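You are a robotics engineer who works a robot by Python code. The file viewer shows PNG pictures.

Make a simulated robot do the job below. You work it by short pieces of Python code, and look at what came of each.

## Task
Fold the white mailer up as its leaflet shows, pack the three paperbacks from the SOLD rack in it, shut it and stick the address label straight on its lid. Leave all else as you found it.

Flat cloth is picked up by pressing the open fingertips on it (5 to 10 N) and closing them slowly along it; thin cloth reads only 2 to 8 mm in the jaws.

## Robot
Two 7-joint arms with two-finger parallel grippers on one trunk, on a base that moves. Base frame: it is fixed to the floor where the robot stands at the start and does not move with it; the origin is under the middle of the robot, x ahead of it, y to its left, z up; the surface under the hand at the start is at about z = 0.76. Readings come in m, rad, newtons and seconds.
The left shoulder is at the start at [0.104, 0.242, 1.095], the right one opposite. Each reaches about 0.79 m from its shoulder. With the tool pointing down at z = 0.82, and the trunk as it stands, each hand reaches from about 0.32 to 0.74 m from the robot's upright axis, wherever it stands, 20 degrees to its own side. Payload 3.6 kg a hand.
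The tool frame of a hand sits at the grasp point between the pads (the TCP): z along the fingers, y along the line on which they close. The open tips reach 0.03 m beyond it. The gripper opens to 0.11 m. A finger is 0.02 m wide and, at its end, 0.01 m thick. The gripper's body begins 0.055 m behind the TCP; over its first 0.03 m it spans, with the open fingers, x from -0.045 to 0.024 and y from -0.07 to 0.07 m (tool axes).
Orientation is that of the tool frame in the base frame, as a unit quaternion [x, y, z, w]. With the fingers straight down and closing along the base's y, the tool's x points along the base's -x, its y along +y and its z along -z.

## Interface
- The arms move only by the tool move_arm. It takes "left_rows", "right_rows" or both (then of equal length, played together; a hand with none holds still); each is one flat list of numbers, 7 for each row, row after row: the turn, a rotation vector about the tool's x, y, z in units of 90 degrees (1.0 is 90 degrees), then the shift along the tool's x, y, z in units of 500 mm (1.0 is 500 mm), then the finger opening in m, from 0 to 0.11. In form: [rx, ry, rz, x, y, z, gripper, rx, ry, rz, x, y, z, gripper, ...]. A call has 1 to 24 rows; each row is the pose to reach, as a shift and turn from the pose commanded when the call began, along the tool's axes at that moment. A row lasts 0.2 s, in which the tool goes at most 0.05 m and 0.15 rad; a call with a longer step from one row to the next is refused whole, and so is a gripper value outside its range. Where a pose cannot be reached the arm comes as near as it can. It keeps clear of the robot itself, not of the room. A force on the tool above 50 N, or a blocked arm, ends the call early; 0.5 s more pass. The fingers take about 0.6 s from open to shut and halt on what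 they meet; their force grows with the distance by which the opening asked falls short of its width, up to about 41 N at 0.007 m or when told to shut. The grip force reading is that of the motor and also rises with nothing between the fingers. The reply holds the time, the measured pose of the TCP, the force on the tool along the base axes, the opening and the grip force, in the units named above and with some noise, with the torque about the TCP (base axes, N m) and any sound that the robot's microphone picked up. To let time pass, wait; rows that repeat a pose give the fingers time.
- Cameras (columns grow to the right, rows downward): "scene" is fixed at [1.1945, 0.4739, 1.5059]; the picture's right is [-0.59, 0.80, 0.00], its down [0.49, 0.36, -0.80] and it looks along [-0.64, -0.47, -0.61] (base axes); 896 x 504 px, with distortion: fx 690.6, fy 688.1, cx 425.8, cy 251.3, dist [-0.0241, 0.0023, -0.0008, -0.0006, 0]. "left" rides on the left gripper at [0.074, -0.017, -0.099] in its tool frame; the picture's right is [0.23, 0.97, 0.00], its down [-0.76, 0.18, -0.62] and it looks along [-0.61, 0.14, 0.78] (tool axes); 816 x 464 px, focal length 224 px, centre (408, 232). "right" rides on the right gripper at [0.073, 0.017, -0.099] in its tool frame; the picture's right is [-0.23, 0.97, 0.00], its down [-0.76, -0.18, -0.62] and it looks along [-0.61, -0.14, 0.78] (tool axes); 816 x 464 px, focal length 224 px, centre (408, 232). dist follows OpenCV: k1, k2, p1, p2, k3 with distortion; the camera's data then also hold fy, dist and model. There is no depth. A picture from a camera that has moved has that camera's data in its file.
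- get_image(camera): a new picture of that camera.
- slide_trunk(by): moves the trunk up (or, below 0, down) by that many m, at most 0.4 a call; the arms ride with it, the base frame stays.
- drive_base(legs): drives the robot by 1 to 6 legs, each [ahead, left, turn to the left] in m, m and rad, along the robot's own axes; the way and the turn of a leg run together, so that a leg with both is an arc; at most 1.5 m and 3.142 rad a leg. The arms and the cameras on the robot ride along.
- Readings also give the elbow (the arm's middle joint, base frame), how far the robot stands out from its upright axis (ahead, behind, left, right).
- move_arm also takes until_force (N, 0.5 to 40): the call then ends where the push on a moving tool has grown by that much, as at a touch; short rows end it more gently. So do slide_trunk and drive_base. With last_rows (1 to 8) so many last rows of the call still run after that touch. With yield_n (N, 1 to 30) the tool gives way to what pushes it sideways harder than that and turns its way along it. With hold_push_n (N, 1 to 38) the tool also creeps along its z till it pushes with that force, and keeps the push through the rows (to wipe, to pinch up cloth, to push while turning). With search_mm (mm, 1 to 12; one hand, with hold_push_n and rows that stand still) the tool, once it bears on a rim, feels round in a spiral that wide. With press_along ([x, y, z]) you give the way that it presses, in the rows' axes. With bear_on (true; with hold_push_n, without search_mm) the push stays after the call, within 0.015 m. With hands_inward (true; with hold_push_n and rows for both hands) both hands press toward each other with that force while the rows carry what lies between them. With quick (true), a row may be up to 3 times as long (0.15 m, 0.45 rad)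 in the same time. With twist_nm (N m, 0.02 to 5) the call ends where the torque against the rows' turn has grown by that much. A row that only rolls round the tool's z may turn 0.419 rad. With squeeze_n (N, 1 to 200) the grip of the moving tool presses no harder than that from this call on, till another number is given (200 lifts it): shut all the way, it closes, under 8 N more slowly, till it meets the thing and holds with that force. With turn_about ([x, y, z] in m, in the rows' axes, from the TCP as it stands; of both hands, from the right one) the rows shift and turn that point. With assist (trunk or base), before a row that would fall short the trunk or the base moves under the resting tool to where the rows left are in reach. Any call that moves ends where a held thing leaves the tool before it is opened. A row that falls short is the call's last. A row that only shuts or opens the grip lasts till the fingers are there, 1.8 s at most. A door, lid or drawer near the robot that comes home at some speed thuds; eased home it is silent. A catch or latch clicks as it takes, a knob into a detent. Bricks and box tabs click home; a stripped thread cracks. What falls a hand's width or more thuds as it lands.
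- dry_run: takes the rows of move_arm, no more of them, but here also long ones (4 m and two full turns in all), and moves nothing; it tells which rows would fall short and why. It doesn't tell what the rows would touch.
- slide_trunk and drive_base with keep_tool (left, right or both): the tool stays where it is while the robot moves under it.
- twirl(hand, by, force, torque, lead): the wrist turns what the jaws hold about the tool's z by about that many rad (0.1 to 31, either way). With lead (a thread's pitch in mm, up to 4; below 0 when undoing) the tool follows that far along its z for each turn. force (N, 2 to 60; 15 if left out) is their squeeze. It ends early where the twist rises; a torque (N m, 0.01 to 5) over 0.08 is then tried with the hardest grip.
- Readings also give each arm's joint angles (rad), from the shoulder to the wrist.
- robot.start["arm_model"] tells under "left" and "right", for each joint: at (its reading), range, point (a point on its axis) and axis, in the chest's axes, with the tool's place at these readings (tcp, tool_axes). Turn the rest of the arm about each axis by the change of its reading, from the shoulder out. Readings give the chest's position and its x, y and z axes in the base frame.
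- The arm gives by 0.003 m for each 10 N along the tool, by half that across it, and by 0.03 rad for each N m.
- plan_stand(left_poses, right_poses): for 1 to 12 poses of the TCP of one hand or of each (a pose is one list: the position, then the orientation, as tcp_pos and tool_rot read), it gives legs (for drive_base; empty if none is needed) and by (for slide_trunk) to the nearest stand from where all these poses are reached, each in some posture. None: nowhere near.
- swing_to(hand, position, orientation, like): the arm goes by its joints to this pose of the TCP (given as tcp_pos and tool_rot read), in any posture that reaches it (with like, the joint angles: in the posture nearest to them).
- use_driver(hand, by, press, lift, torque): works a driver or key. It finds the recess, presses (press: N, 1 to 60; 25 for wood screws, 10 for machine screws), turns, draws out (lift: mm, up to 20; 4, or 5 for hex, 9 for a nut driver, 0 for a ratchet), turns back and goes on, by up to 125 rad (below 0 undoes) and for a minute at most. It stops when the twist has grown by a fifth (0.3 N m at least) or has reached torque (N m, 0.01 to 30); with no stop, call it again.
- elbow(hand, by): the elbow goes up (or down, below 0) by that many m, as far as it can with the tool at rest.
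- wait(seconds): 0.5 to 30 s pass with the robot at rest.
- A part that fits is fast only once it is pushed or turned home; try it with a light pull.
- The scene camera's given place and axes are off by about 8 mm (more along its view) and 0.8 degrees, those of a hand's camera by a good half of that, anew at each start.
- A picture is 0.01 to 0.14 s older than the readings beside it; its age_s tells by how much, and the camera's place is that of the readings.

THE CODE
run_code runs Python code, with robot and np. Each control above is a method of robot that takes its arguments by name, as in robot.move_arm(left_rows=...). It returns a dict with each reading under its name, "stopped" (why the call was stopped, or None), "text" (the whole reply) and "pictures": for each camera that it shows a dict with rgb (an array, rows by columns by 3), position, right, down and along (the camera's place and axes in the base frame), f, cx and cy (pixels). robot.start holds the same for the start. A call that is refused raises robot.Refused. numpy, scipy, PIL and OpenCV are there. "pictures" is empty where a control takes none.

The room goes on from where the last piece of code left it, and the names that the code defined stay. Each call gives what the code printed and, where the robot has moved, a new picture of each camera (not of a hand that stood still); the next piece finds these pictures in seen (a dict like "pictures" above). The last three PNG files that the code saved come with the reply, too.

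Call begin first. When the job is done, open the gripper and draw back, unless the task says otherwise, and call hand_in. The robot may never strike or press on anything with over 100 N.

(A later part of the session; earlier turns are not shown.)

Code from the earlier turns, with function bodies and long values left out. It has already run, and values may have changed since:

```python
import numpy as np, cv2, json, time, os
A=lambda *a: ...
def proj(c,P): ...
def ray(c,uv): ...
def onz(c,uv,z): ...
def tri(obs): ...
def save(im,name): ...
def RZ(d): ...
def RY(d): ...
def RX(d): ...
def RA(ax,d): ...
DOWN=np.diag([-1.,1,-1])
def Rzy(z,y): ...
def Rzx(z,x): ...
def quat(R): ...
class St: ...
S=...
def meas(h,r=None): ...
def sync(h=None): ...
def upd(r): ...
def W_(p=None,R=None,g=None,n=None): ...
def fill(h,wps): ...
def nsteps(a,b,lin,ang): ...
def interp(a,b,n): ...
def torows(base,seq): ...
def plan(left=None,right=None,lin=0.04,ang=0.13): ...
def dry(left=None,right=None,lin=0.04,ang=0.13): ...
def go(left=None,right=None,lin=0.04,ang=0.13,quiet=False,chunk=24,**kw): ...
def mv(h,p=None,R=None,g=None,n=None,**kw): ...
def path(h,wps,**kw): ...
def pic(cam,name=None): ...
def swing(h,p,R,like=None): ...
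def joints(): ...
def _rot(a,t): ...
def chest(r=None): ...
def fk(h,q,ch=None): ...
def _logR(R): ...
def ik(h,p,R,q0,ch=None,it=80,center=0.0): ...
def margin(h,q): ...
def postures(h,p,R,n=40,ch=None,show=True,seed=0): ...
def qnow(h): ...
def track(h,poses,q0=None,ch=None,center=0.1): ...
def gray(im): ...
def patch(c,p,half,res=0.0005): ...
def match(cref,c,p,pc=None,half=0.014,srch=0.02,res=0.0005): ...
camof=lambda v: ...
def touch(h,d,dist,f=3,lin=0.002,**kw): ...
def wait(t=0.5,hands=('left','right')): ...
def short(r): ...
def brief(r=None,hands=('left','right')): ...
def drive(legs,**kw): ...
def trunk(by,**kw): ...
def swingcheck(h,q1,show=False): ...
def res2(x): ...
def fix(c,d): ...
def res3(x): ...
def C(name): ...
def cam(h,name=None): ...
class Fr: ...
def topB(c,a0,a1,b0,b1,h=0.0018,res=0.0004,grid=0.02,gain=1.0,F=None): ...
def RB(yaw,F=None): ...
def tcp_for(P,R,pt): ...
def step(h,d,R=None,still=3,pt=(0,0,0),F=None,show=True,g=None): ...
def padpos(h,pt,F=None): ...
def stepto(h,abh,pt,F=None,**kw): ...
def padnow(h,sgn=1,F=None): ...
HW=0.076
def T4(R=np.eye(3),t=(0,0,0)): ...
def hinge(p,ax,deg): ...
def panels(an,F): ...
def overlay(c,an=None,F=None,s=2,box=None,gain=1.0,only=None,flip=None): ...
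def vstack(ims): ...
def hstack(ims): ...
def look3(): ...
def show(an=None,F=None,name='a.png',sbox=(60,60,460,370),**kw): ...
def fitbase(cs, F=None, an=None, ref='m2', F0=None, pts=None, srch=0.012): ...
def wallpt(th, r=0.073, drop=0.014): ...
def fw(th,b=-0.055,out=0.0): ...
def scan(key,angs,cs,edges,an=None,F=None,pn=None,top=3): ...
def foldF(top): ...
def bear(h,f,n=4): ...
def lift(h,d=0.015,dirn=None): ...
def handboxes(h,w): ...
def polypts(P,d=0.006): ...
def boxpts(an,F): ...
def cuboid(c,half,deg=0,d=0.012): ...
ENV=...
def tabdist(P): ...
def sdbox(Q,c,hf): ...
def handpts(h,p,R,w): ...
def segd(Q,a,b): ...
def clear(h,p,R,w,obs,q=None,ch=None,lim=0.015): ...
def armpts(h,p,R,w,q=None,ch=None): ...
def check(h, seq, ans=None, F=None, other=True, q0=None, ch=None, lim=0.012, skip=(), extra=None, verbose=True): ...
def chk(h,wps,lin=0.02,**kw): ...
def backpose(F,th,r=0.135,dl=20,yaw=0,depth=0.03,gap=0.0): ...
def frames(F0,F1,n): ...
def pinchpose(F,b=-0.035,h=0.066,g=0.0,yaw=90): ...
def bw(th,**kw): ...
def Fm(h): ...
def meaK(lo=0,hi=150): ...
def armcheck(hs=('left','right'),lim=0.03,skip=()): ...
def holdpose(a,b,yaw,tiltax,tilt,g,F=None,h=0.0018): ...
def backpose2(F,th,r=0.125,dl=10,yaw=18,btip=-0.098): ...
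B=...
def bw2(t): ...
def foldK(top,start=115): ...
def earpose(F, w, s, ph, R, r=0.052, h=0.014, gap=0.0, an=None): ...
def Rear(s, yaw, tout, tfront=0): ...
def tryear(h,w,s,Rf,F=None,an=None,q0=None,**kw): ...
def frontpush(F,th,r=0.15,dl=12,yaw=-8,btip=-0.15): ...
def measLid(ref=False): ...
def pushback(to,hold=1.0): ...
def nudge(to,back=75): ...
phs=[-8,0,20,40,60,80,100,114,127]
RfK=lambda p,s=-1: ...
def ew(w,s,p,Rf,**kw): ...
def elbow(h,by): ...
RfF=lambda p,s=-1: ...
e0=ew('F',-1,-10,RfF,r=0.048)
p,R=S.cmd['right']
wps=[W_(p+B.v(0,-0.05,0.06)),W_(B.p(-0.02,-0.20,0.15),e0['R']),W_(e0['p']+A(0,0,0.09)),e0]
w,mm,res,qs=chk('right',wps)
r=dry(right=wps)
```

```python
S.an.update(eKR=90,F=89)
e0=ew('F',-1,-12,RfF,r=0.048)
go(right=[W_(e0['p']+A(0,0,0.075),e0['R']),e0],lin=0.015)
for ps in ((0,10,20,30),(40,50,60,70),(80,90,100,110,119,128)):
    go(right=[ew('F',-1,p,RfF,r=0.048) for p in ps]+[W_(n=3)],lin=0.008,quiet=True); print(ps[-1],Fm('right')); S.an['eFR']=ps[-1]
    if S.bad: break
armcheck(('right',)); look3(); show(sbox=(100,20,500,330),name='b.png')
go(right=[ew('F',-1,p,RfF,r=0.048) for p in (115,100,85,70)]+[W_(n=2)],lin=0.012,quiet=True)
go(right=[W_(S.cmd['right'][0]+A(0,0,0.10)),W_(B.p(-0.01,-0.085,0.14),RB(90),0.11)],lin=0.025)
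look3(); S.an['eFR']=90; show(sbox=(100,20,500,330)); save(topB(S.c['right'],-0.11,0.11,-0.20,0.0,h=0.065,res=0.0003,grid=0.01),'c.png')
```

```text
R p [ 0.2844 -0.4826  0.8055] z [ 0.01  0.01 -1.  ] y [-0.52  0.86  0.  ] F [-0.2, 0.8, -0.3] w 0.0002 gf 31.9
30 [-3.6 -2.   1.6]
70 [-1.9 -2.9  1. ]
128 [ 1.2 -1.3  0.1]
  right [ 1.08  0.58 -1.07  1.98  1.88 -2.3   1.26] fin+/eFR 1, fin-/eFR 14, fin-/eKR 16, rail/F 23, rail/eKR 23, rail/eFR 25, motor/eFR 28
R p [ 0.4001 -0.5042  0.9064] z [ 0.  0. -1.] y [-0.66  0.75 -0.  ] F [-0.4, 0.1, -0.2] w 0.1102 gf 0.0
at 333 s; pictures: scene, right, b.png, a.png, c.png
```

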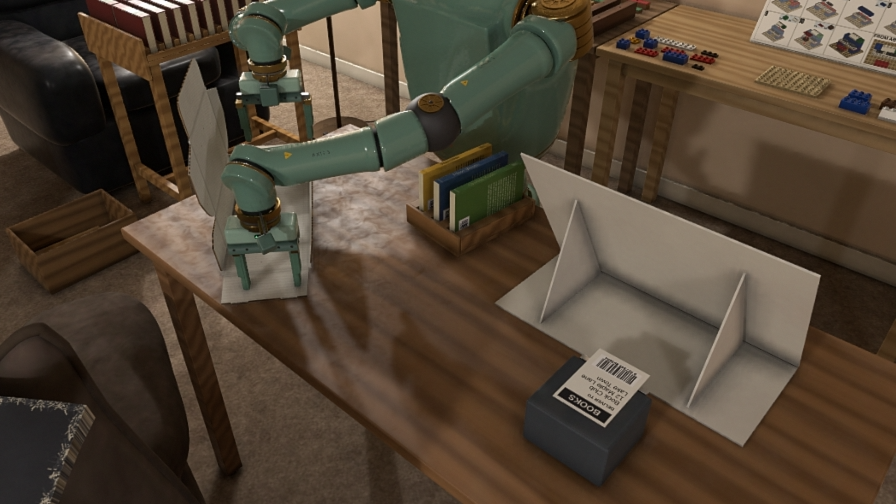

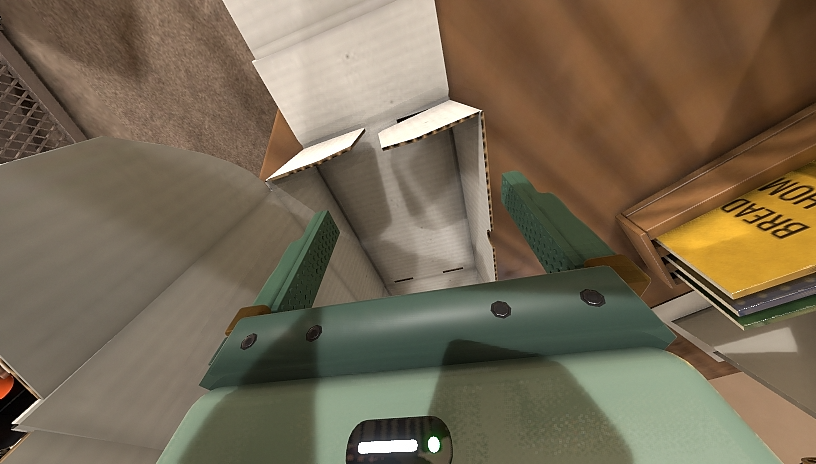

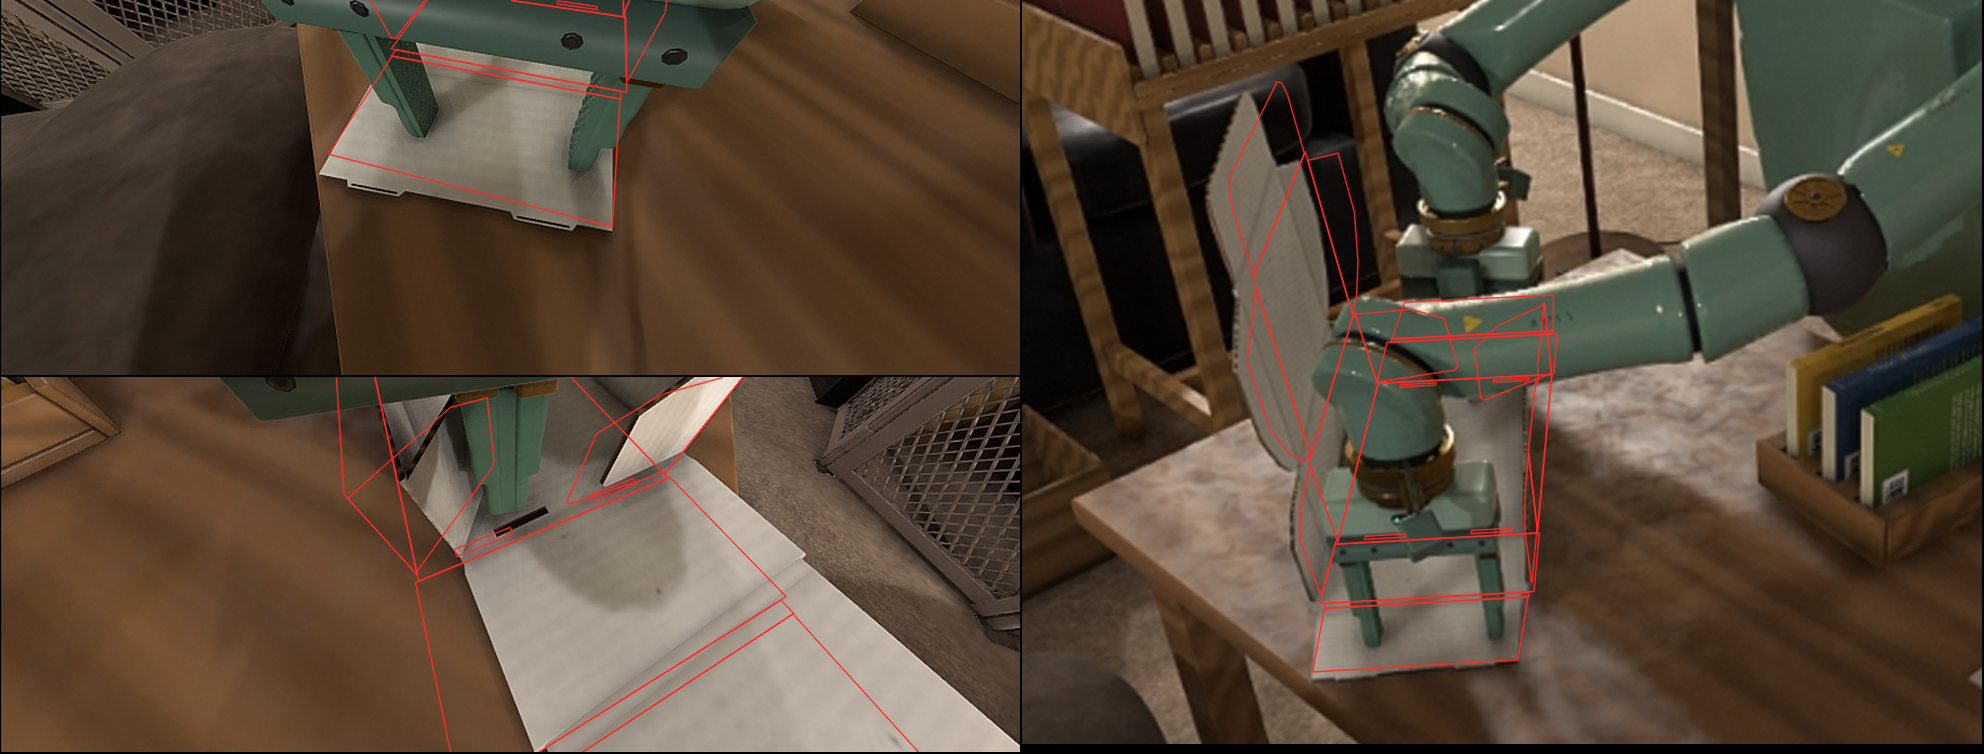

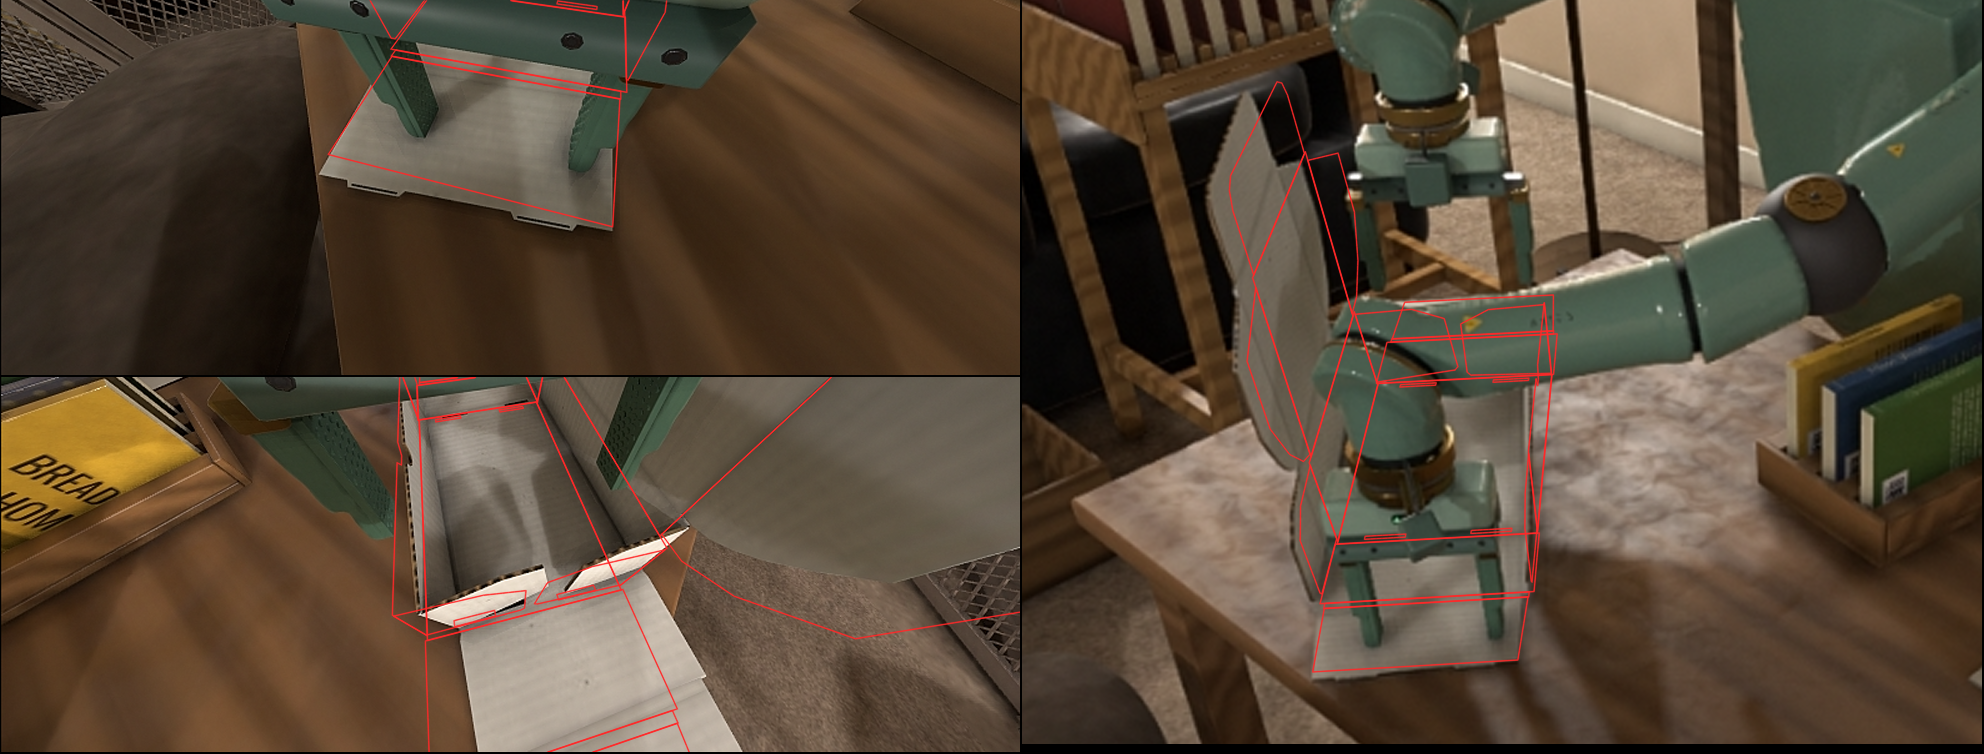

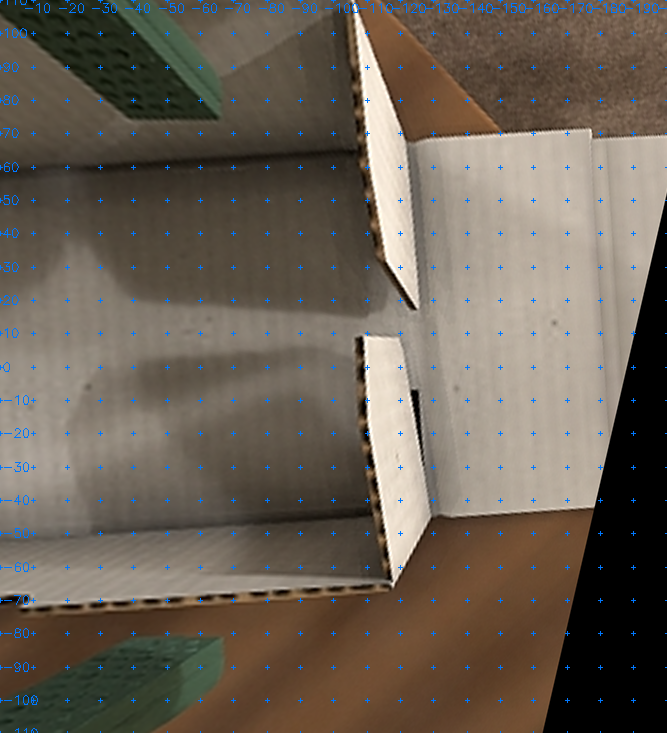

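```python
lib5=r'''
from scipy.optimize import least_squares
def occluded(c,P,own,Pn,rd):
    o=c['position']; D=P-o; occ=np.zeros(len(P),bool)
    for n,(T,V) in Pn.items():
        if n.startswith('slot'): continue
        nn=T[:3,2]; den=D@nn; t=((V[0]-o)@nn)/np.where(np.abs(den)<1e-9,1e-9,den)
        cand=np.where((t>0)&((1-t)*np.linalg.norm(D,axis=1)>0.004)&(own!=n)&~occ)[0]
        if not len(cand): continue
        Q=((o+t[cand,None]*D[cand])-T[:3,3])@T[:3,:3]; V2=((V-T[:3,3])@T[:3,:3])[:,:2].astype(np.float32)*1000
        for i,q in zip(cand,Q):
            if cv2.pointPolygonTest(V2,(float(q[0]*1000),float(q[1]*1000)),True)>-1.5: occ[i]=True
    for h in ('left','right'):
        p,R=meas(h,rd); ol=(o-p)@R; Dl=D@R; Dl=np.where(np.abs(Dl)<1e-9,1e-9,Dl)
        for bn,(cc,hf) in handboxes(h,rd[h+'_grip_width']).items():
            hf=hf+0.003
            if (np.abs(ol-cc)<hf+0.005).all() or (np.linalg.norm(ol)<0.14 and bn in('cam','brk')): continue
            t1=(cc-hf-ol)/Dl; t2=(cc+hf-ol)/Dl; a=np.minimum(t1,t2).max(1); b=np.maximum(t1,t2).min(1)
            occ|=(a<b)&(b>0)&(a<1)
        pts=fk(h,np.array(rd[h+'_joint angles']),chest(rd))[2]
        for s_ in np.vstack([np.linspace(pts[1],pts[3],8),np.linspace(pts[3],pts[5],8)]):
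            t=np.clip(D@(s_-o)/(D*D).sum(1),0,1); occ|=np.linalg.norm(o+t[:,None]*D-s_,axis=1)<0.056
    return occ
FREE={'F':[1,2,3,4,5],'K':[],'lid':[],'base':[],'tuck':[0,1,2,3,4,5,6]}
for _n in 'LR':
    FREE.update({'eF'+_n:[0,2,3,4],'eK'+_n:[0,2,3,4],'o'+_n:[0,2],'s'+_n:[],'i'+_n:[0,1,2],'d'+_n:[0,1,2,3,4]})
    for _q in (1,-1): FREE['slot%s%d'%(_n,_q)]=[0,1,2,3]
def edgelist(an):
    E=[(n,i) for n,l in FREE.items() for i in l]
    for key,e in (('F',('F',7)),('K',('K',3)),('eFL',('eFL',5)),('eFR',('eFR',5)),('eKL',('eKL',5)),('eKR',('eKR',5)),('oL',('oL',3)),('oR',('oR',3)),('sL',('oL',1)),('sR',('oR',1)),('iL',('iL',3)),('iR',('iR',3)),('lid',('lid',3)),('tuck',('lid',1)),('dL',('lid',2)),('dR',('lid',0))):
        if abs(an[key])>35: E.append(e)
    return E
def fitbox(keys=(),pose=True,cams=None,an=None,F=None,rng=(14,9,6,4,3),views=None,commit=True,skip=()):
    global B
    an=dict(an or S.an); F=F or B
    views=views or [(S.c[k],S.crd) for k in (cams or S.c)]
    Gs=[cv2.GaussianBlur(gray(c['rgb']),(0,0),0.9) for c,_ in views]
    x=np.r_[F.o[0]*1000,F.o[1]*1000,F.deg,[an[k] for k in keys]]; x0=x.copy()
    def unpack(x): return dict(an,**dict(zip(keys,x[3:]))),Fr(x[0]/1000,x[1]/1000,x[2],F.o[2])
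    for N in rng:
        a_,F_=unpack(x); Pn=panels(a_,F_); smp=[]
        for n,i in edgelist(a_):
            if n in skip: continue
            V=Pn[n][1]; L=np.linalg.norm(V[i]-V[(i+1)%len(V)]); m=max(1,int(L/0.007))
            smp+=[(n,i,(k+.5)/m) for k in range(m)]
        def pts(Pn): 
            a=np.array([Pn[n][1][i] for n,i,t in smp]); b=np.array([Pn[n][1][(i+1)%len(Pn[n][1])] for n,i,t in smp]); t=np.array([s[2] for s in smp])[:,None]
            return a+(b-a)*t,b-a
        P,Dv=pts(Pn); own=np.array([('base' if s[0].startswith('slot') else s[0]) for s in smp]); M=[]
        for (c,rd),G in zip(views,Gs):
            uv=proj(c,P); d=proj(c,P+Dv*0.01)-uv; nn=np.c_[-d[:,1],d[:,0]]/(np.linalg.norm(d,axis=1)[:,None]+1e-9)
            ok=~np.isnan(uv).any(1)&~np.isnan(nn).any(1); uv=np.nan_to_num(uv,nan=-99); nn=np.nan_to_num(nn)
            ok&=(uv[:,0]>3)&(uv[:,0]<G.shape[1]-3)&(uv[:,1]>3)&(uv[:,1]<G.shape[0]-3); ok&=~occluded(c,P,own,Pn,rd)
            idx=np.where(ok)[0]
            if not len(idx): M.append(None); continue
            ppm=c['f']/np.maximum((P[idx]-c['position'])@c['along'],0.02)/1000
            ss=np.linspace(-1,1,41)[None]*(N*np.maximum(ppm,0.7))[:,None]
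            sm=lambda s:cv2.remap(G,(uv[idx,0:1]+s*nn[idx,0:1]).astype(np.float32),(uv[idx,1:2]+s*nn[idx,1:2]).astype(np.float32),cv2.INTER_LINEAR,borderMode=cv2.BORDER_REPLICATE)
            g=np.abs(sm(ss+.8)-sm(ss-.8)); sc=np.minimum(g,25)*np.exp(-np.linspace(-1,1,41)**2*0.9)+g*0.05
            j=sc.argmax(1); k=np.arange(len(idx)); good=(g[k,j]>5)&(j>0)&(j<40)
            M.append((idx[good],(uv[idx]+ss[k,j][:,None]*nn[idx])[good],nn[idx][good],np.maximum(ppm[good],0.7)))
        def res(x):
            P,_=pts(panels(*unpack(x))); r=[]
            for (c,_),m in zip(views,M):
                if m is not None and len(m[0]): r.append(np.nan_to_num(((proj(c,P[m[0]])-m[1])*m[2]).sum(1))/m[3])
            return np.concatenate(r+[(x[:3]-x0[:3])*(0.02 if pose else 300),(x[3:]-x0[3:])*0.03])
        s=least_squares(res,x,loss='cauchy',f_scale=max(1.0,N/5),diff_step=None,max_nfev=15,x_scale=1.0); x=s.x
    a_,F_=unpack(x); r=res(x)
    print('fit (%.4f %.4f %.1f)'%(F_.o[0],F_.o[1],F_.deg),{k:round(float(a_[k]),1) for k in keys},'n',len(r),'med %.2f'%np.median(np.abs(r)))
    if commit: S.an=a_; B=F_
    return a_,F_
def look3():
    S.c={k:cam(k) for k in ('scene','left','right')}; S.crd=S.r; return S.c
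'''
open('lib5.py','w').write(lib5); exec(lib5); S.crd=S.r
pv=B.p(-0.012,0.238); o=pv+RZ(4)@(B.o-pv); B=Fr(o[0],o[1],B.deg+4)
S.an.update(F=81,K=83,eFR=97,eKR=88)
t=time.time(); fitbox(('F','K','eFR','eKR','lid','dR')); print(time.time()-t)
show(sbox=(100,20,500,330))
```

```text
fit (0.4835 -0.4659 -44.9) {'F': 81.0, 'K': 83.7, 'eFR': 92.8, 'eKR': 87.6, 'lid': 1.5, 'dR': 7.8} n 427 med 0.17
0.7000980377197266
at 333 s; pictures: a.png
```

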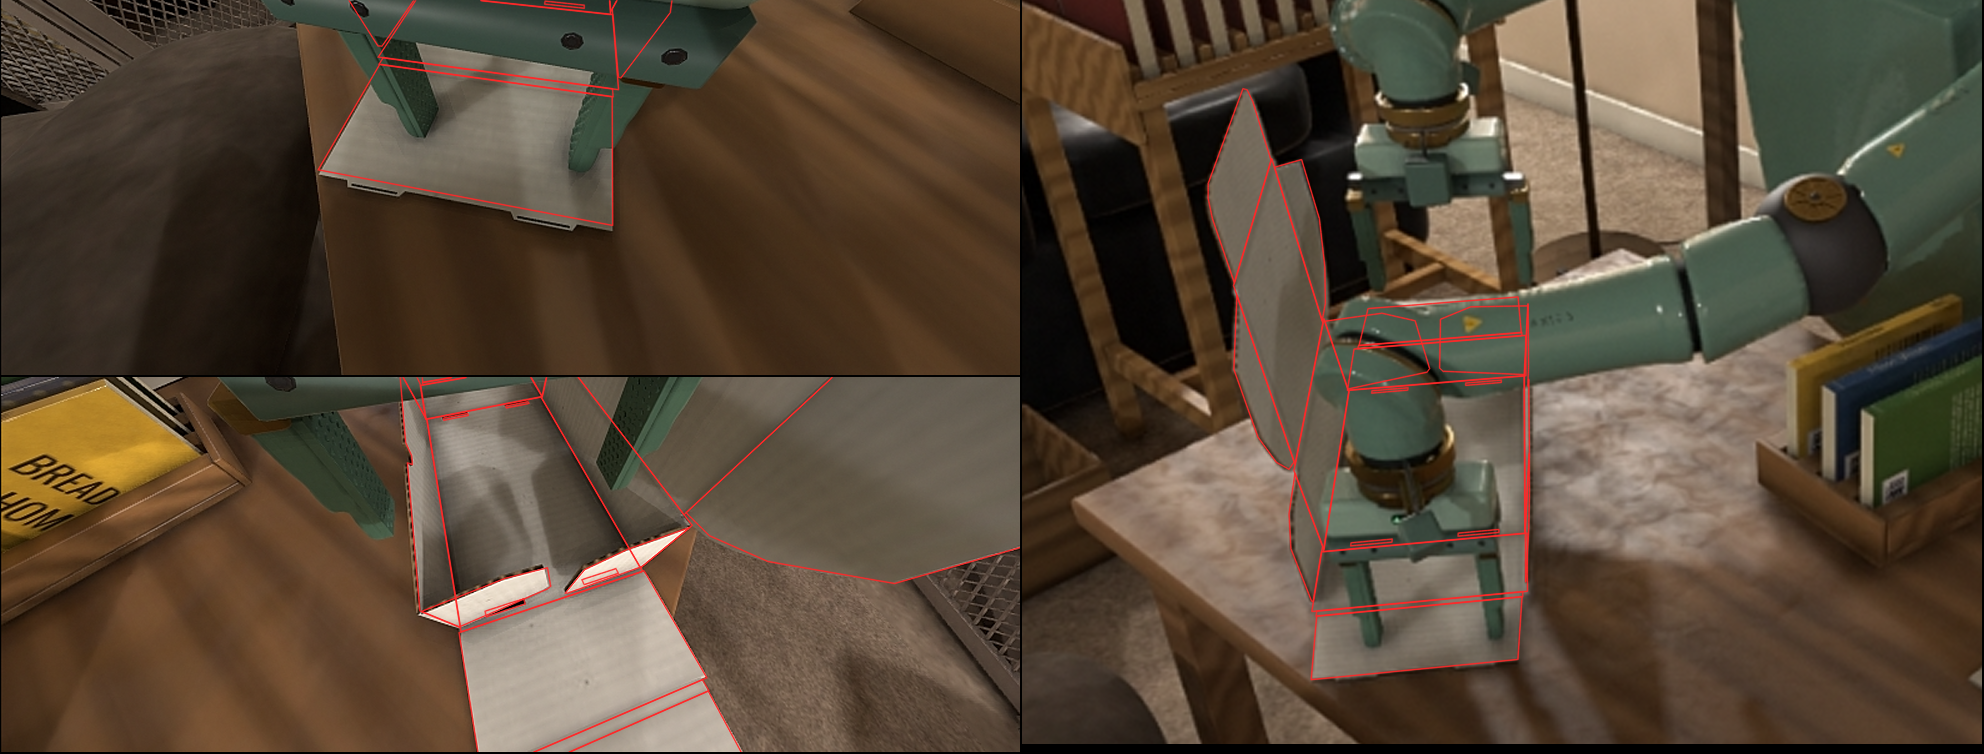

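```python
def movebox(h,B1,b=-0.03,n=None):
    global B
    yaw=90 if h=='right' else -90
    top=-HW-0.06*np.cos(np.radians(S.an['F']))
    wps=[W_(B.p(top,b,0.125),RB(yaw),0.04),W_(B.p(top,b,0.066))]
    chk(h,wps,skip=('F',))
    n=n or max(4,int(abs(B1.deg-B.deg)/3),int(np.linalg.norm(B1.o-B.o)/0.01))
    fr=frames(B,B1,n)
    w_,mm,res,qs=check(h,[(f.p(-HW,b,0.0668),RB(yaw,f),0.002) for f in fr],skip=tuple(boxpts(S.an,B)))
    if w_>0.003: raise Exception('reach')
    for f in fr[::2]+[B1]:
        P=np.vstack(list(boxpts(S.an,f).values()))
        for k in ('rack','books','block','leafbase'):
            from scipy.spatial import cKDTree
            d=cKDTree(ENV[k]).query(P)[0].min()
            if d<0.015: print('near',k,round(d,3)); raise Exception('near')
    go(**{h:wps},lin=0.02,quiet=True)
    go(**{h:[W_(B.p(-HW,b,0.066),None,0.0),W_(n=2)]},squeeze_n=15,quiet=True); print('grip',S.r[h+'_grip_width'])
    go(**{h:[W_(f.p(-HW,b,0.0668),RB(yaw,f),0.0) for f in fr]+[W_(n=2)]},lin=0.012)
    B=B1; S.an['F']=90
    mv(h,g=0.035,n=3,squeeze_n=200,quiet=True)
    mv(h,S.cmd[h][0]+A(0,0,0.06),lin=0.02,quiet=True)
lift('left',0.03)
go(left=[W_(S.cmd['left'][0]+A(0,0,0.09)),W_(A(0.56,-0.15,0.96),RZ(-80)@DOWN,0.0)],lin=0.03)
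armcheck(('left',))
movebox('right',Fr(0.48,-0.465,-10))
mv('right',B.p(-0.02,-0.06,0.15),RB(90),g=0.07)
look3(); fitbox(('F','K','eFR','eKR','lid')); show(sbox=(100,20,500,330))
```

```text
L p [ 0.5582 -0.1517  0.961 ] z [-0.    0.01 -1.  ] y [0.98 0.18 0.  ] F [-0.4, 0.4, 0.5] w 0.0001 gf 32.0
  left [ 1.86  0.78 -1.52  1.63  2.31 -2.06  0.37] upper/leaf 35
right ik 0.000 margin 0.56 | 
right ik 0.000 margin 0.61 | 
grip 0.0241
R p [ 0.4027 -0.4798  0.832 ] z [-0.01  0.   -1.  ] y [-0.98  0.18  0.01] F [-0.8, -0.7, 0.2] w 0.0026 gf 16.8
R p [ 0.4527 -0.5216  0.9135] z [-0.    0.01 -1.  ] y [-0.98  0.18  0.  ] F [0.5, 0.0, -0.9] w 0.0698 gf 0.1
fit (0.4844 -0.4608 -10.1) {'F': 90.5, 'K': 81.1, 'eFR': 93.2, 'eKR': 86.9, 'lid': 2.2} n 599 med 0.19
at 348 s; pictures: scene, right, left, a.png
```

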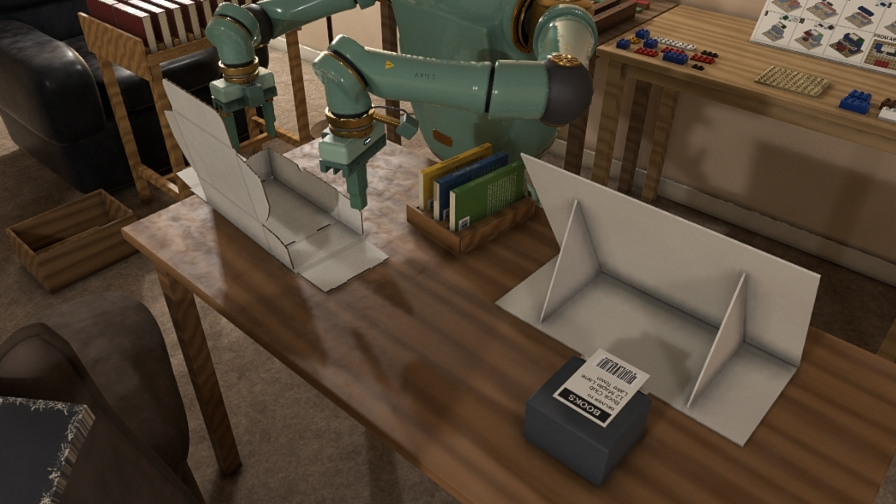

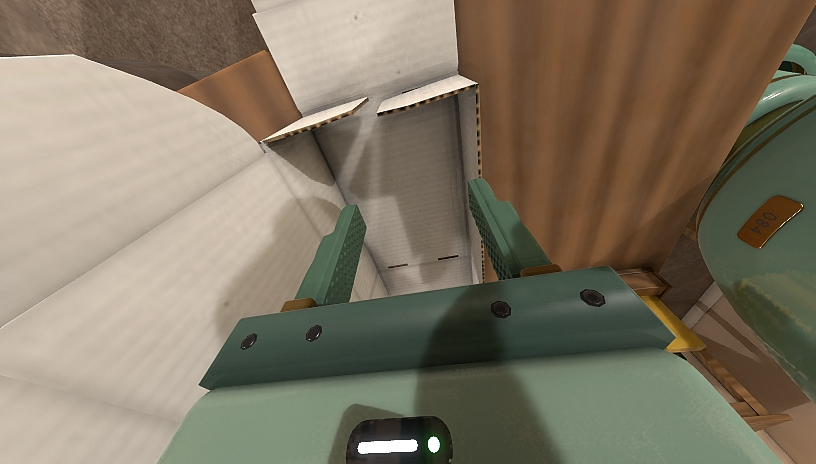

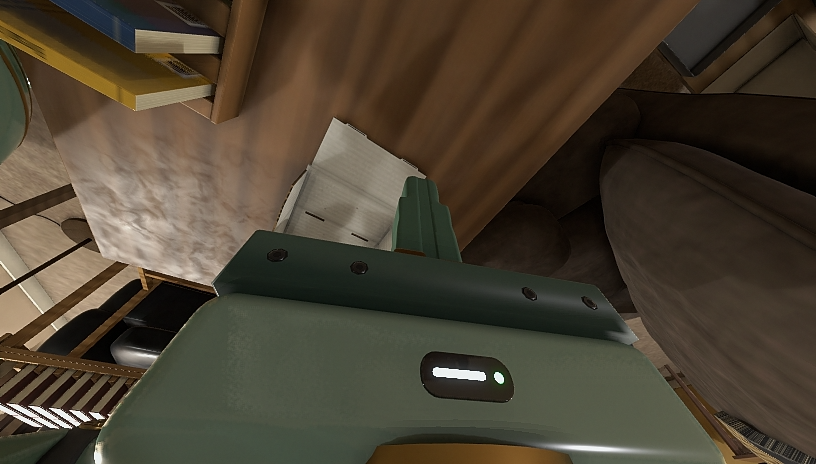

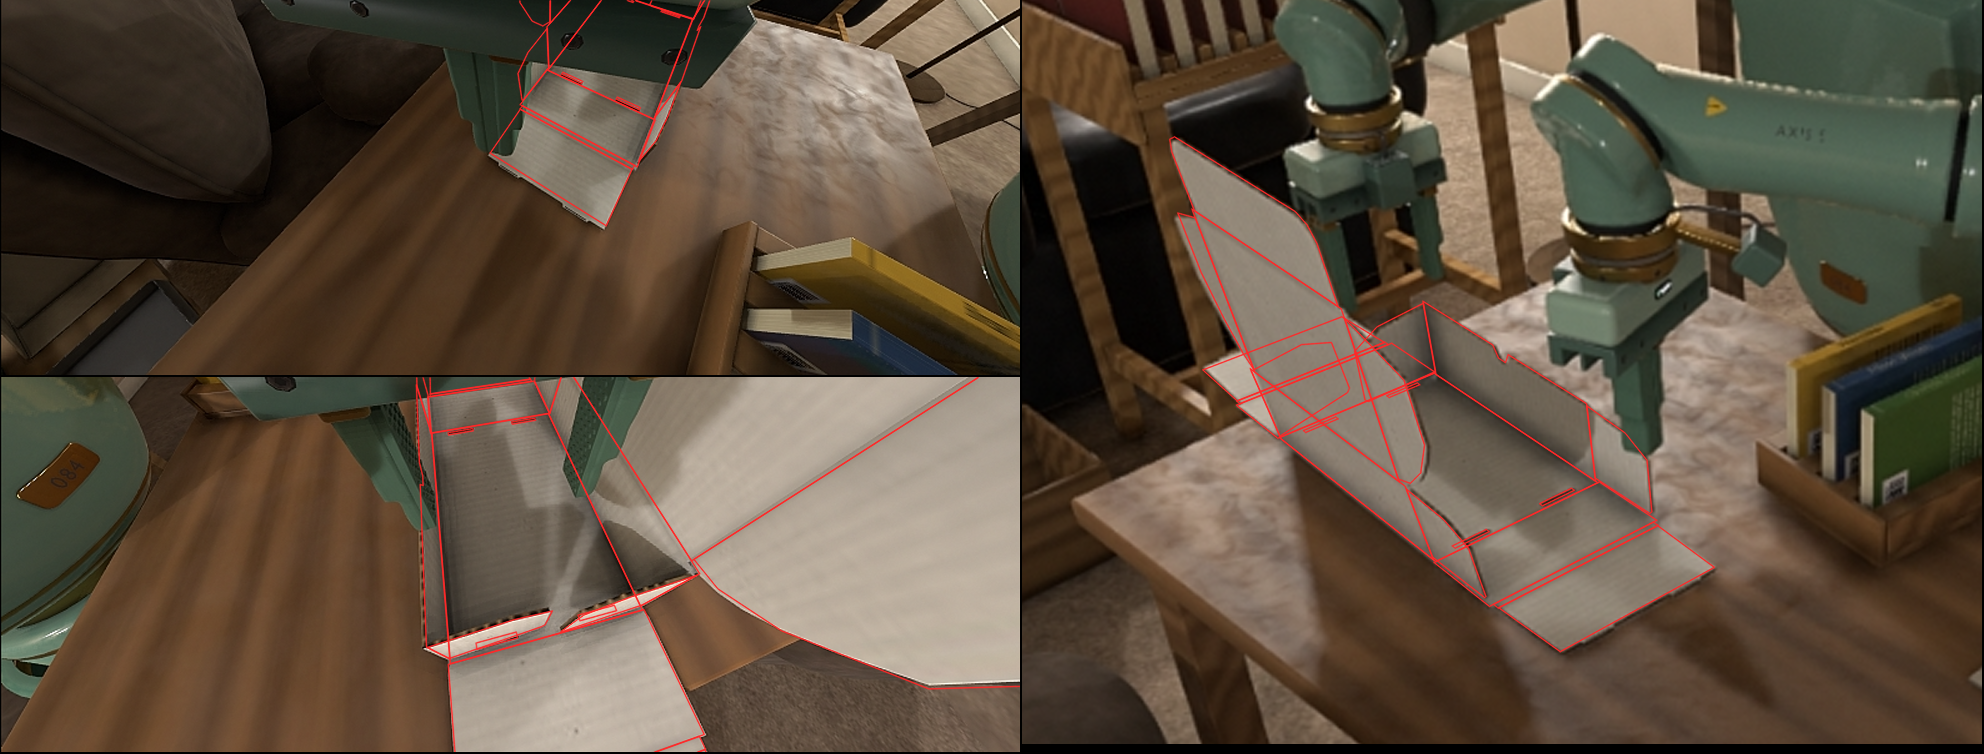

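```python
def hold(h,a,b,yaw,g,f=25,tiltax=(0,1),tilt=0,top=0.105):
    ps=holdpose(a,b,yaw,tiltax,tilt,g)
    wl=[W_(ps[0]+A(0,0,top),ps[1],g),W_(ps[0]+A(0,0,.008))]
    w,mm,res,qs=chk(h,wl,skip=('table','base'))
    if w>0.003 or any(v[0]<0.002 for v in res.values()): raise Exception('hold blocked')
    go(**{h:wl},lin=0.02,quiet=True); touch(h,(0,0,-1),0.02,f=4,quiet=True); bear(h,f)
hold('right',-0.012,-0.075,90,0.06)
e0=ew('K',1,-4,lambda p:RfK(p,1))
wps=[W_(e0['p']-e0['R'][:,2]*0.10+B.v(0.005,0,0),e0['R']),W_(e0['p']+B.v(0.005,0,0))]
w,mm,res,qs=chk('left',wps); print(qs[-1].round(2))
tryear('left','K',1,lambda p:RfK(p,1),q0=qs[-1],an=dict(S.an,K=90))
tryear('left','F',1,lambda p:RfF(p,1),an=dict(S.an,K=88,eKL=90),r=0.048)
r=dry(left=wps)
```

```text
right ik 0.000 margin 0.63 | 
R p [ 0.4624 -0.5319  0.7929] z [ 0.    0.01 -1.  ] y [-0.98  0.18  0.  ] F [-1.2, 0.3, 3.2] w 0.0599 gf 0.1
    stopped in row 7 (right hand): the force on the tool changed by as much as was asked; the commanded pose now lies on the row's line, as far along as the tool got
R p [ 0.4624 -0.5318  0.7927] z [ 0.  0. -1.] y [-0.98  0.18  0.  ] F [-3.5, -2.8, 26.2] w 0.0599 gf 0.1
left ik 0.000 margin 0.60 | fore/leaf -52@4, upper/leaf -51@5, fin-/eKL 6@11
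[ 1.16  0.29 -0.67  0.9   1.94 -1.66 -0.45]
left ik 0.000 margin 0.68 | upper/leaf -18@5, fore/leaf -13@5, fore/books 8@8
left ik 0.000 margin 0.58 | upper/leaf -16@2, fore/leaf -11@2, fin+/eKL 12@7
dry: every row is in reach
at 352 s; pictures: scene, right
```

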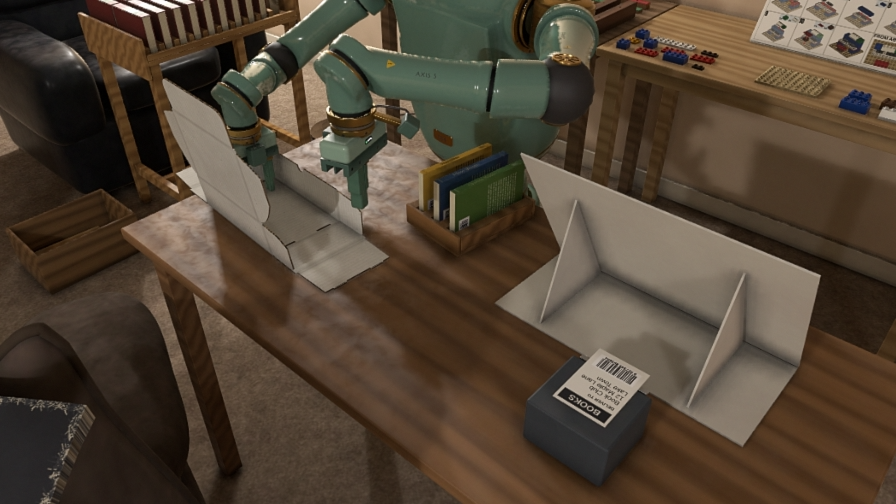

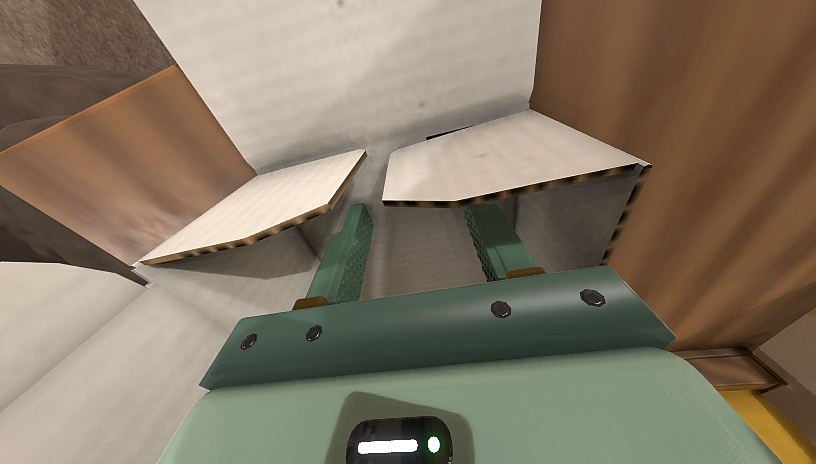

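```python
print(tri([(C('s0'),(521,153)),(C('r0'),(477.5,283))]))
print(tri([(C('s0'),(521,153)),(C('l2'),(111,356))]))
print(tri([(C('s0'),(820,275)),(fix(S.pics['l3'],S.cal['left']),proj(C('l3'),A(.46,.47,1.03))[0])]))
def swivel(h,p,R,q0,ch=None):
    out=[]
    for sg in (1,-1):
        q=ik(h,p,R,q0,ch)[0]
        for k in range(60):
            pf,Rf,pts,axs=fk(h,q,ch); J=np.r_[np.cross(axs,pf-pts).T,0.3*axs.T]; n=np.linalg.svd(J)[2][-1]
            if k==0: n0=n*sg
            if n@n0<0: n=-n
            n0=n; q2,e=ik(h,p,R,q+n*0.1,ch)
            if e>0.002 or margin(h,q2)<0.04: break
            q=q2; out.append(q)
    return out
for nm,ps in (('K0',earpose(B,'K',1,0,RfK(0,1))),('K80',earpose(B,'K',1,80,RfK(80,1))),('K127',earpose(B,'K',1,127,RfK(127,1))),('F0',earpose(B,'F',1,0,RfF(0,1)))):
    qs=swivel('left',ps[0],ps[1],qnow('left')); E=np.array([fk('left',q)[2][3] for q in qs]); i=E[:,2].argmax()
    print(nm,'highest',E[i].round(2),qs[i].round(2),'lowest',E[E[:,2].argmin()].round(2))
joints()
```

```text
(array([0.4118, 0.0434, 1.0229]), [array([1.2, 0.5]), array([-1.5,  1. ])])
(array([0.4206, 0.0461, 1.0285]), [array([-0. , -0.1]), array([ 0.2, -0.2])])
(array([0.4599, 0.4594, 1.0289]), [array([ 3.3, -3.1]), array([-5.7, -1.4])])
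K0 highest [ 0.42 -0.    1.05] [ 1.63  0.47 -1.89  1.    2.82 -1.05 -0.85] lowest [ 0.35 -0.11  0.91]
K80 highest [0.42 0.01 1.12] [ 1.91  0.5  -2.3   1.53  2.76 -0.46 -0.57] lowest [ 0.28 -0.11  0.85]
K127 highest [ 0.42 -0.1   1.19] [ 2.13  0.14 -2.51  1.63  1.83 -0.31  1.15] lowest [ 0.27 -0.15  0.85]
F0 highest [ 0.41 -0.09  1.22] [ 2.23  0.14 -2.49  1.93  2.02 -0.77  0.29] lowest [ 0.33 -0.03  0.88]
left [1.857, 0.775, -1.517, 1.632, 2.311, -2.056, 0.367] elbow [0.3975, 0.0867, 1.1216]
right [1.096, 0.436, -0.942, 1.581, 1.754, -2.272, 0.086] elbow [0.2257, -0.6898, 0.933]
base [-0.0303, -0.2733, -0.21] chest [0.0478, -0.2912, 1.1118] travel [-0.224, 0.539] out [0.611, 0.315, 0.507, 0.429]
at 352 s; pictures: none, as the robot has not moved
```

```python
ENV['leaf']=polypts(np.array([[.27,.066,.765],[.316,.485,.765],[.465,.46,1.03],[.418,.043,1.03]]),0.012)
def highq(h,p,R,q0):
    qs=[q for q in swivel(h,p,R,q0) if margin(h,q)>0.15] or [q0]; E=np.array([fk(h,q)[2][3] for q in qs]); return qs[E[:,2].argmax()]
best=[]
anK=dict(S.an,K=91)
obsK=[dict(boxpts(dict(anK,eKL=max(p,0)),B)) for p in phs]
for t0 in (22,28,34):
  for y0 in (90,60):
    for tf in (12,22):
      for pa,pb in ((10,70),(30,100)):
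        Rf=lambda p:Rear(1,-np.interp(p,[pa,pb],[y0,10]),np.interp(p,[70,127],[t0,12]),np.interp(p,[0,70],[0,tf]))
        m=1
        for p,ob in zip(phs,obsK):
            ps=earpose(B,'K',1,p,Rf(p),r=0.056)
            d=clear('left',ps[0],ps[1],0,{k:v for k,v in ob.items() if k in('dL','lid','eFL','F','tuck')},lim=0.03)
            m=min([m]+list(d.values()))
        best.append((round(m*1000),t0,y0,tf,pa,pb))
print(sorted(best,reverse=True))
```

```text
[(14, 34, 90, 22, 30, 100), (14, 34, 90, 22, 10, 70), (14, 34, 90, 12, 30, 100), (14, 34, 90, 12, 10, 70), (12, 28, 90, 22, 30, 100), (12, 28, 90, 22, 10, 70), (12, 28, 90, 12, 30, 100), (12, 28, 90, 12, 10, 70), (4, 34, 60, 22, 30, 100), (4, 34, 60, 22, 10, 70), (4, 34, 60, 12, 30, 100), (4, 34, 60, 12, 10, 70), (1, 22, 90, 22, 30, 100), (1, 22, 90, 22, 10, 70), (1, 22, 90, 12, 30, 100), (1, 22, 90, 12, 10, 70), (-5, 28, 60, 22, 30, 100), (-5, 28, 60, 22, 10, 70), (-5, 28, 60, 12, 30, 100), (-5, 28, 60, 12, 10, 70), (-13, 22, 60, 22, 30, 100), (-13, 22, 60, 22, 10, 70), (-13, 22, 60, 12, 30, 100), (-13, 22, 60, 12, 10, 70)]
at 352 s; pictures: none, as the robot has not moved
```

```python
RfKL=lambda p:Rear(1,-np.interp(p,[25,95],[90,10]),np.interp(p,[60,127],[28,12]),np.interp(p,[0,70],[0,15]))
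def leafd(h,q):
    pts=fk(h,q)[2]; return round(min(segd(ENV['leaf'],pts[1],pts[3]).min(),segd(ENV['leaf'],pts[3],pts[5]).min())-0.06,3)
for p in (-4,20,40,60,80,100,127):
    ps=earpose(B,'K',1,p,RfKL(p),r=0.056); q=highq('left',ps[0],ps[1],qnow('left'))
    print(p,q.round(2),fk('left',q)[2][3].round(2),leafd('left',q))
e0=ew('K',1,-4,RfKL,r=0.056)
for d in (0.10,0.05):
    q=highq('left',e0['p']+A(0,0,d)+B.v(0.006,0.01,0),e0['R'],qnow('left')); print('up',d,q.round(2),fk('left',q)[2][3].round(2),leafd('left',q))
```

```text
-4 [ 1.79  0.35 -2.1   1.02  2.66 -1.03 -0.94] [ 0.43 -0.04  1.09] 0.043
20 [ 1.96  0.39 -2.36  1.3   2.71 -0.71 -1.06] [ 0.43 -0.02  1.14] 0.064
40 [ 2.01  0.43 -2.39  1.5   2.47 -0.51 -0.64] [ 0.42 -0.01  1.15] 0.066
60 [ 2.03  0.44 -2.4   1.64  2.07 -0.38  0.07] [ 0.42 -0.01  1.16] 0.068
80 [ 2.05  0.38 -2.38  1.71  1.68 -0.45  0.95] [ 0.42 -0.03  1.16] 0.085
100 [ 2.08  0.26 -2.4   1.69  1.66 -0.51  1.41] [ 0.42 -0.06  1.17] 0.114
127 [ 2.08  0.12 -2.37  1.6   1.76 -0.66  1.48] [ 0.42 -0.1   1.17] 0.139
up 0.1 [ 1.97  0.42 -2.05  1.1   2.7  -1.22 -0.79] [ 0.42 -0.02  1.15] 0.07
up 0.05 [ 1.89  0.39 -2.11  1.06  2.71 -1.12 -0.89] [ 0.43 -0.03  1.12] 0.056
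at 352 s; pictures: none, as the robot has not moved
```

```python
def armd(h,q=None):
    q=qnow(h) if q is None else q; pts=fk(h,q)[2]; d=1
    for a,b in ((pts[1],pts[3]),(pts[3],pts[5])):
        for k in ('leaf','books','rack'): d=min(d,segd(ENV[k],a,b).min()-0.06)
        d=min(d,tabdist(np.linspace(a,b,12)).min()-0.06)
    return d
def sgo(h,wps,lin=0.02,ang=0.1,chunk=3,want=0.05,**kw):
    seq=plan(**{h:wps},lin=lin,ang=ang)[h]; log=[]
    for i in range(0,len(seq),chunk):
        if armd(h)<want:
            z0=S.r[h+'_elbow'][2]; upd(robot.elbow(hand=h,by=0.06)); log.append('up%.0f'%((S.r[h+'_elbow'][2]-z0)*1000))
        if armd(h)<0.012: print('STOP arm near',armd(h)); S.bad=True; break
        go(**{h:[W_(*s) for s in seq[i:i+chunk]]},lin=0.049,ang=0.149,quiet=True,**kw); log.append('%.0f'%(armd(h)*1000))
        if S.bad: break
    print('arm clearance',' '.join(log)); brief(S.r,(h,))
elbow('left',0.08)
wps=[W_(e0['p']+A(0,0,0.11)+B.v(0.0,0.05,0),e0['R']),W_(e0['p']+A(0,0,0.04)+B.v(0.012,0.02,0)),W_(e0['p']+B.v(0.005,0,0))]
w,mm,res,qs=chk('left',wps,skip=('leaf',))
if all(v[0]>0.003 for v in res.values()):
    sgo('left',wps); armcheck(('left',))
    look3(); show(sbox=(100,20,500,330))
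```

```text
L p [ 0.5565 -0.1497  0.9636] z [ 0.  0. -1.] y [0.98 0.18 0.  ] F [-0.6, -0.1, 0.5] w 0.0001 gf 31.6
[ 2.22  0.72 -2.03  1.63  2.38 -1.66  0.13] [0.3831, 0.0779, 1.1983]
left ik 0.000 margin 0.55 | fin-/eKL 3@13, motor/dL 10@12
arm clearance 72 36 up57 44 up26 43 up12 47
L p [ 0.6192 -0.2978  0.8083] z [-0.08 -0.46 -0.88] y [ 0.98 -0.17 -0.  ] F [0.2, 0.0, 0.0] w 0.0001 gf 31.5
  left [ 1.77  0.33 -2.09  0.96  2.67 -1.07 -0.96] fin-/eKL 2, motor/dL 9, fin+/eKL 19, body/dL 22, wrist/dL 27, rail/dL 30
at 362 s; pictures: scene, left, a.png
```

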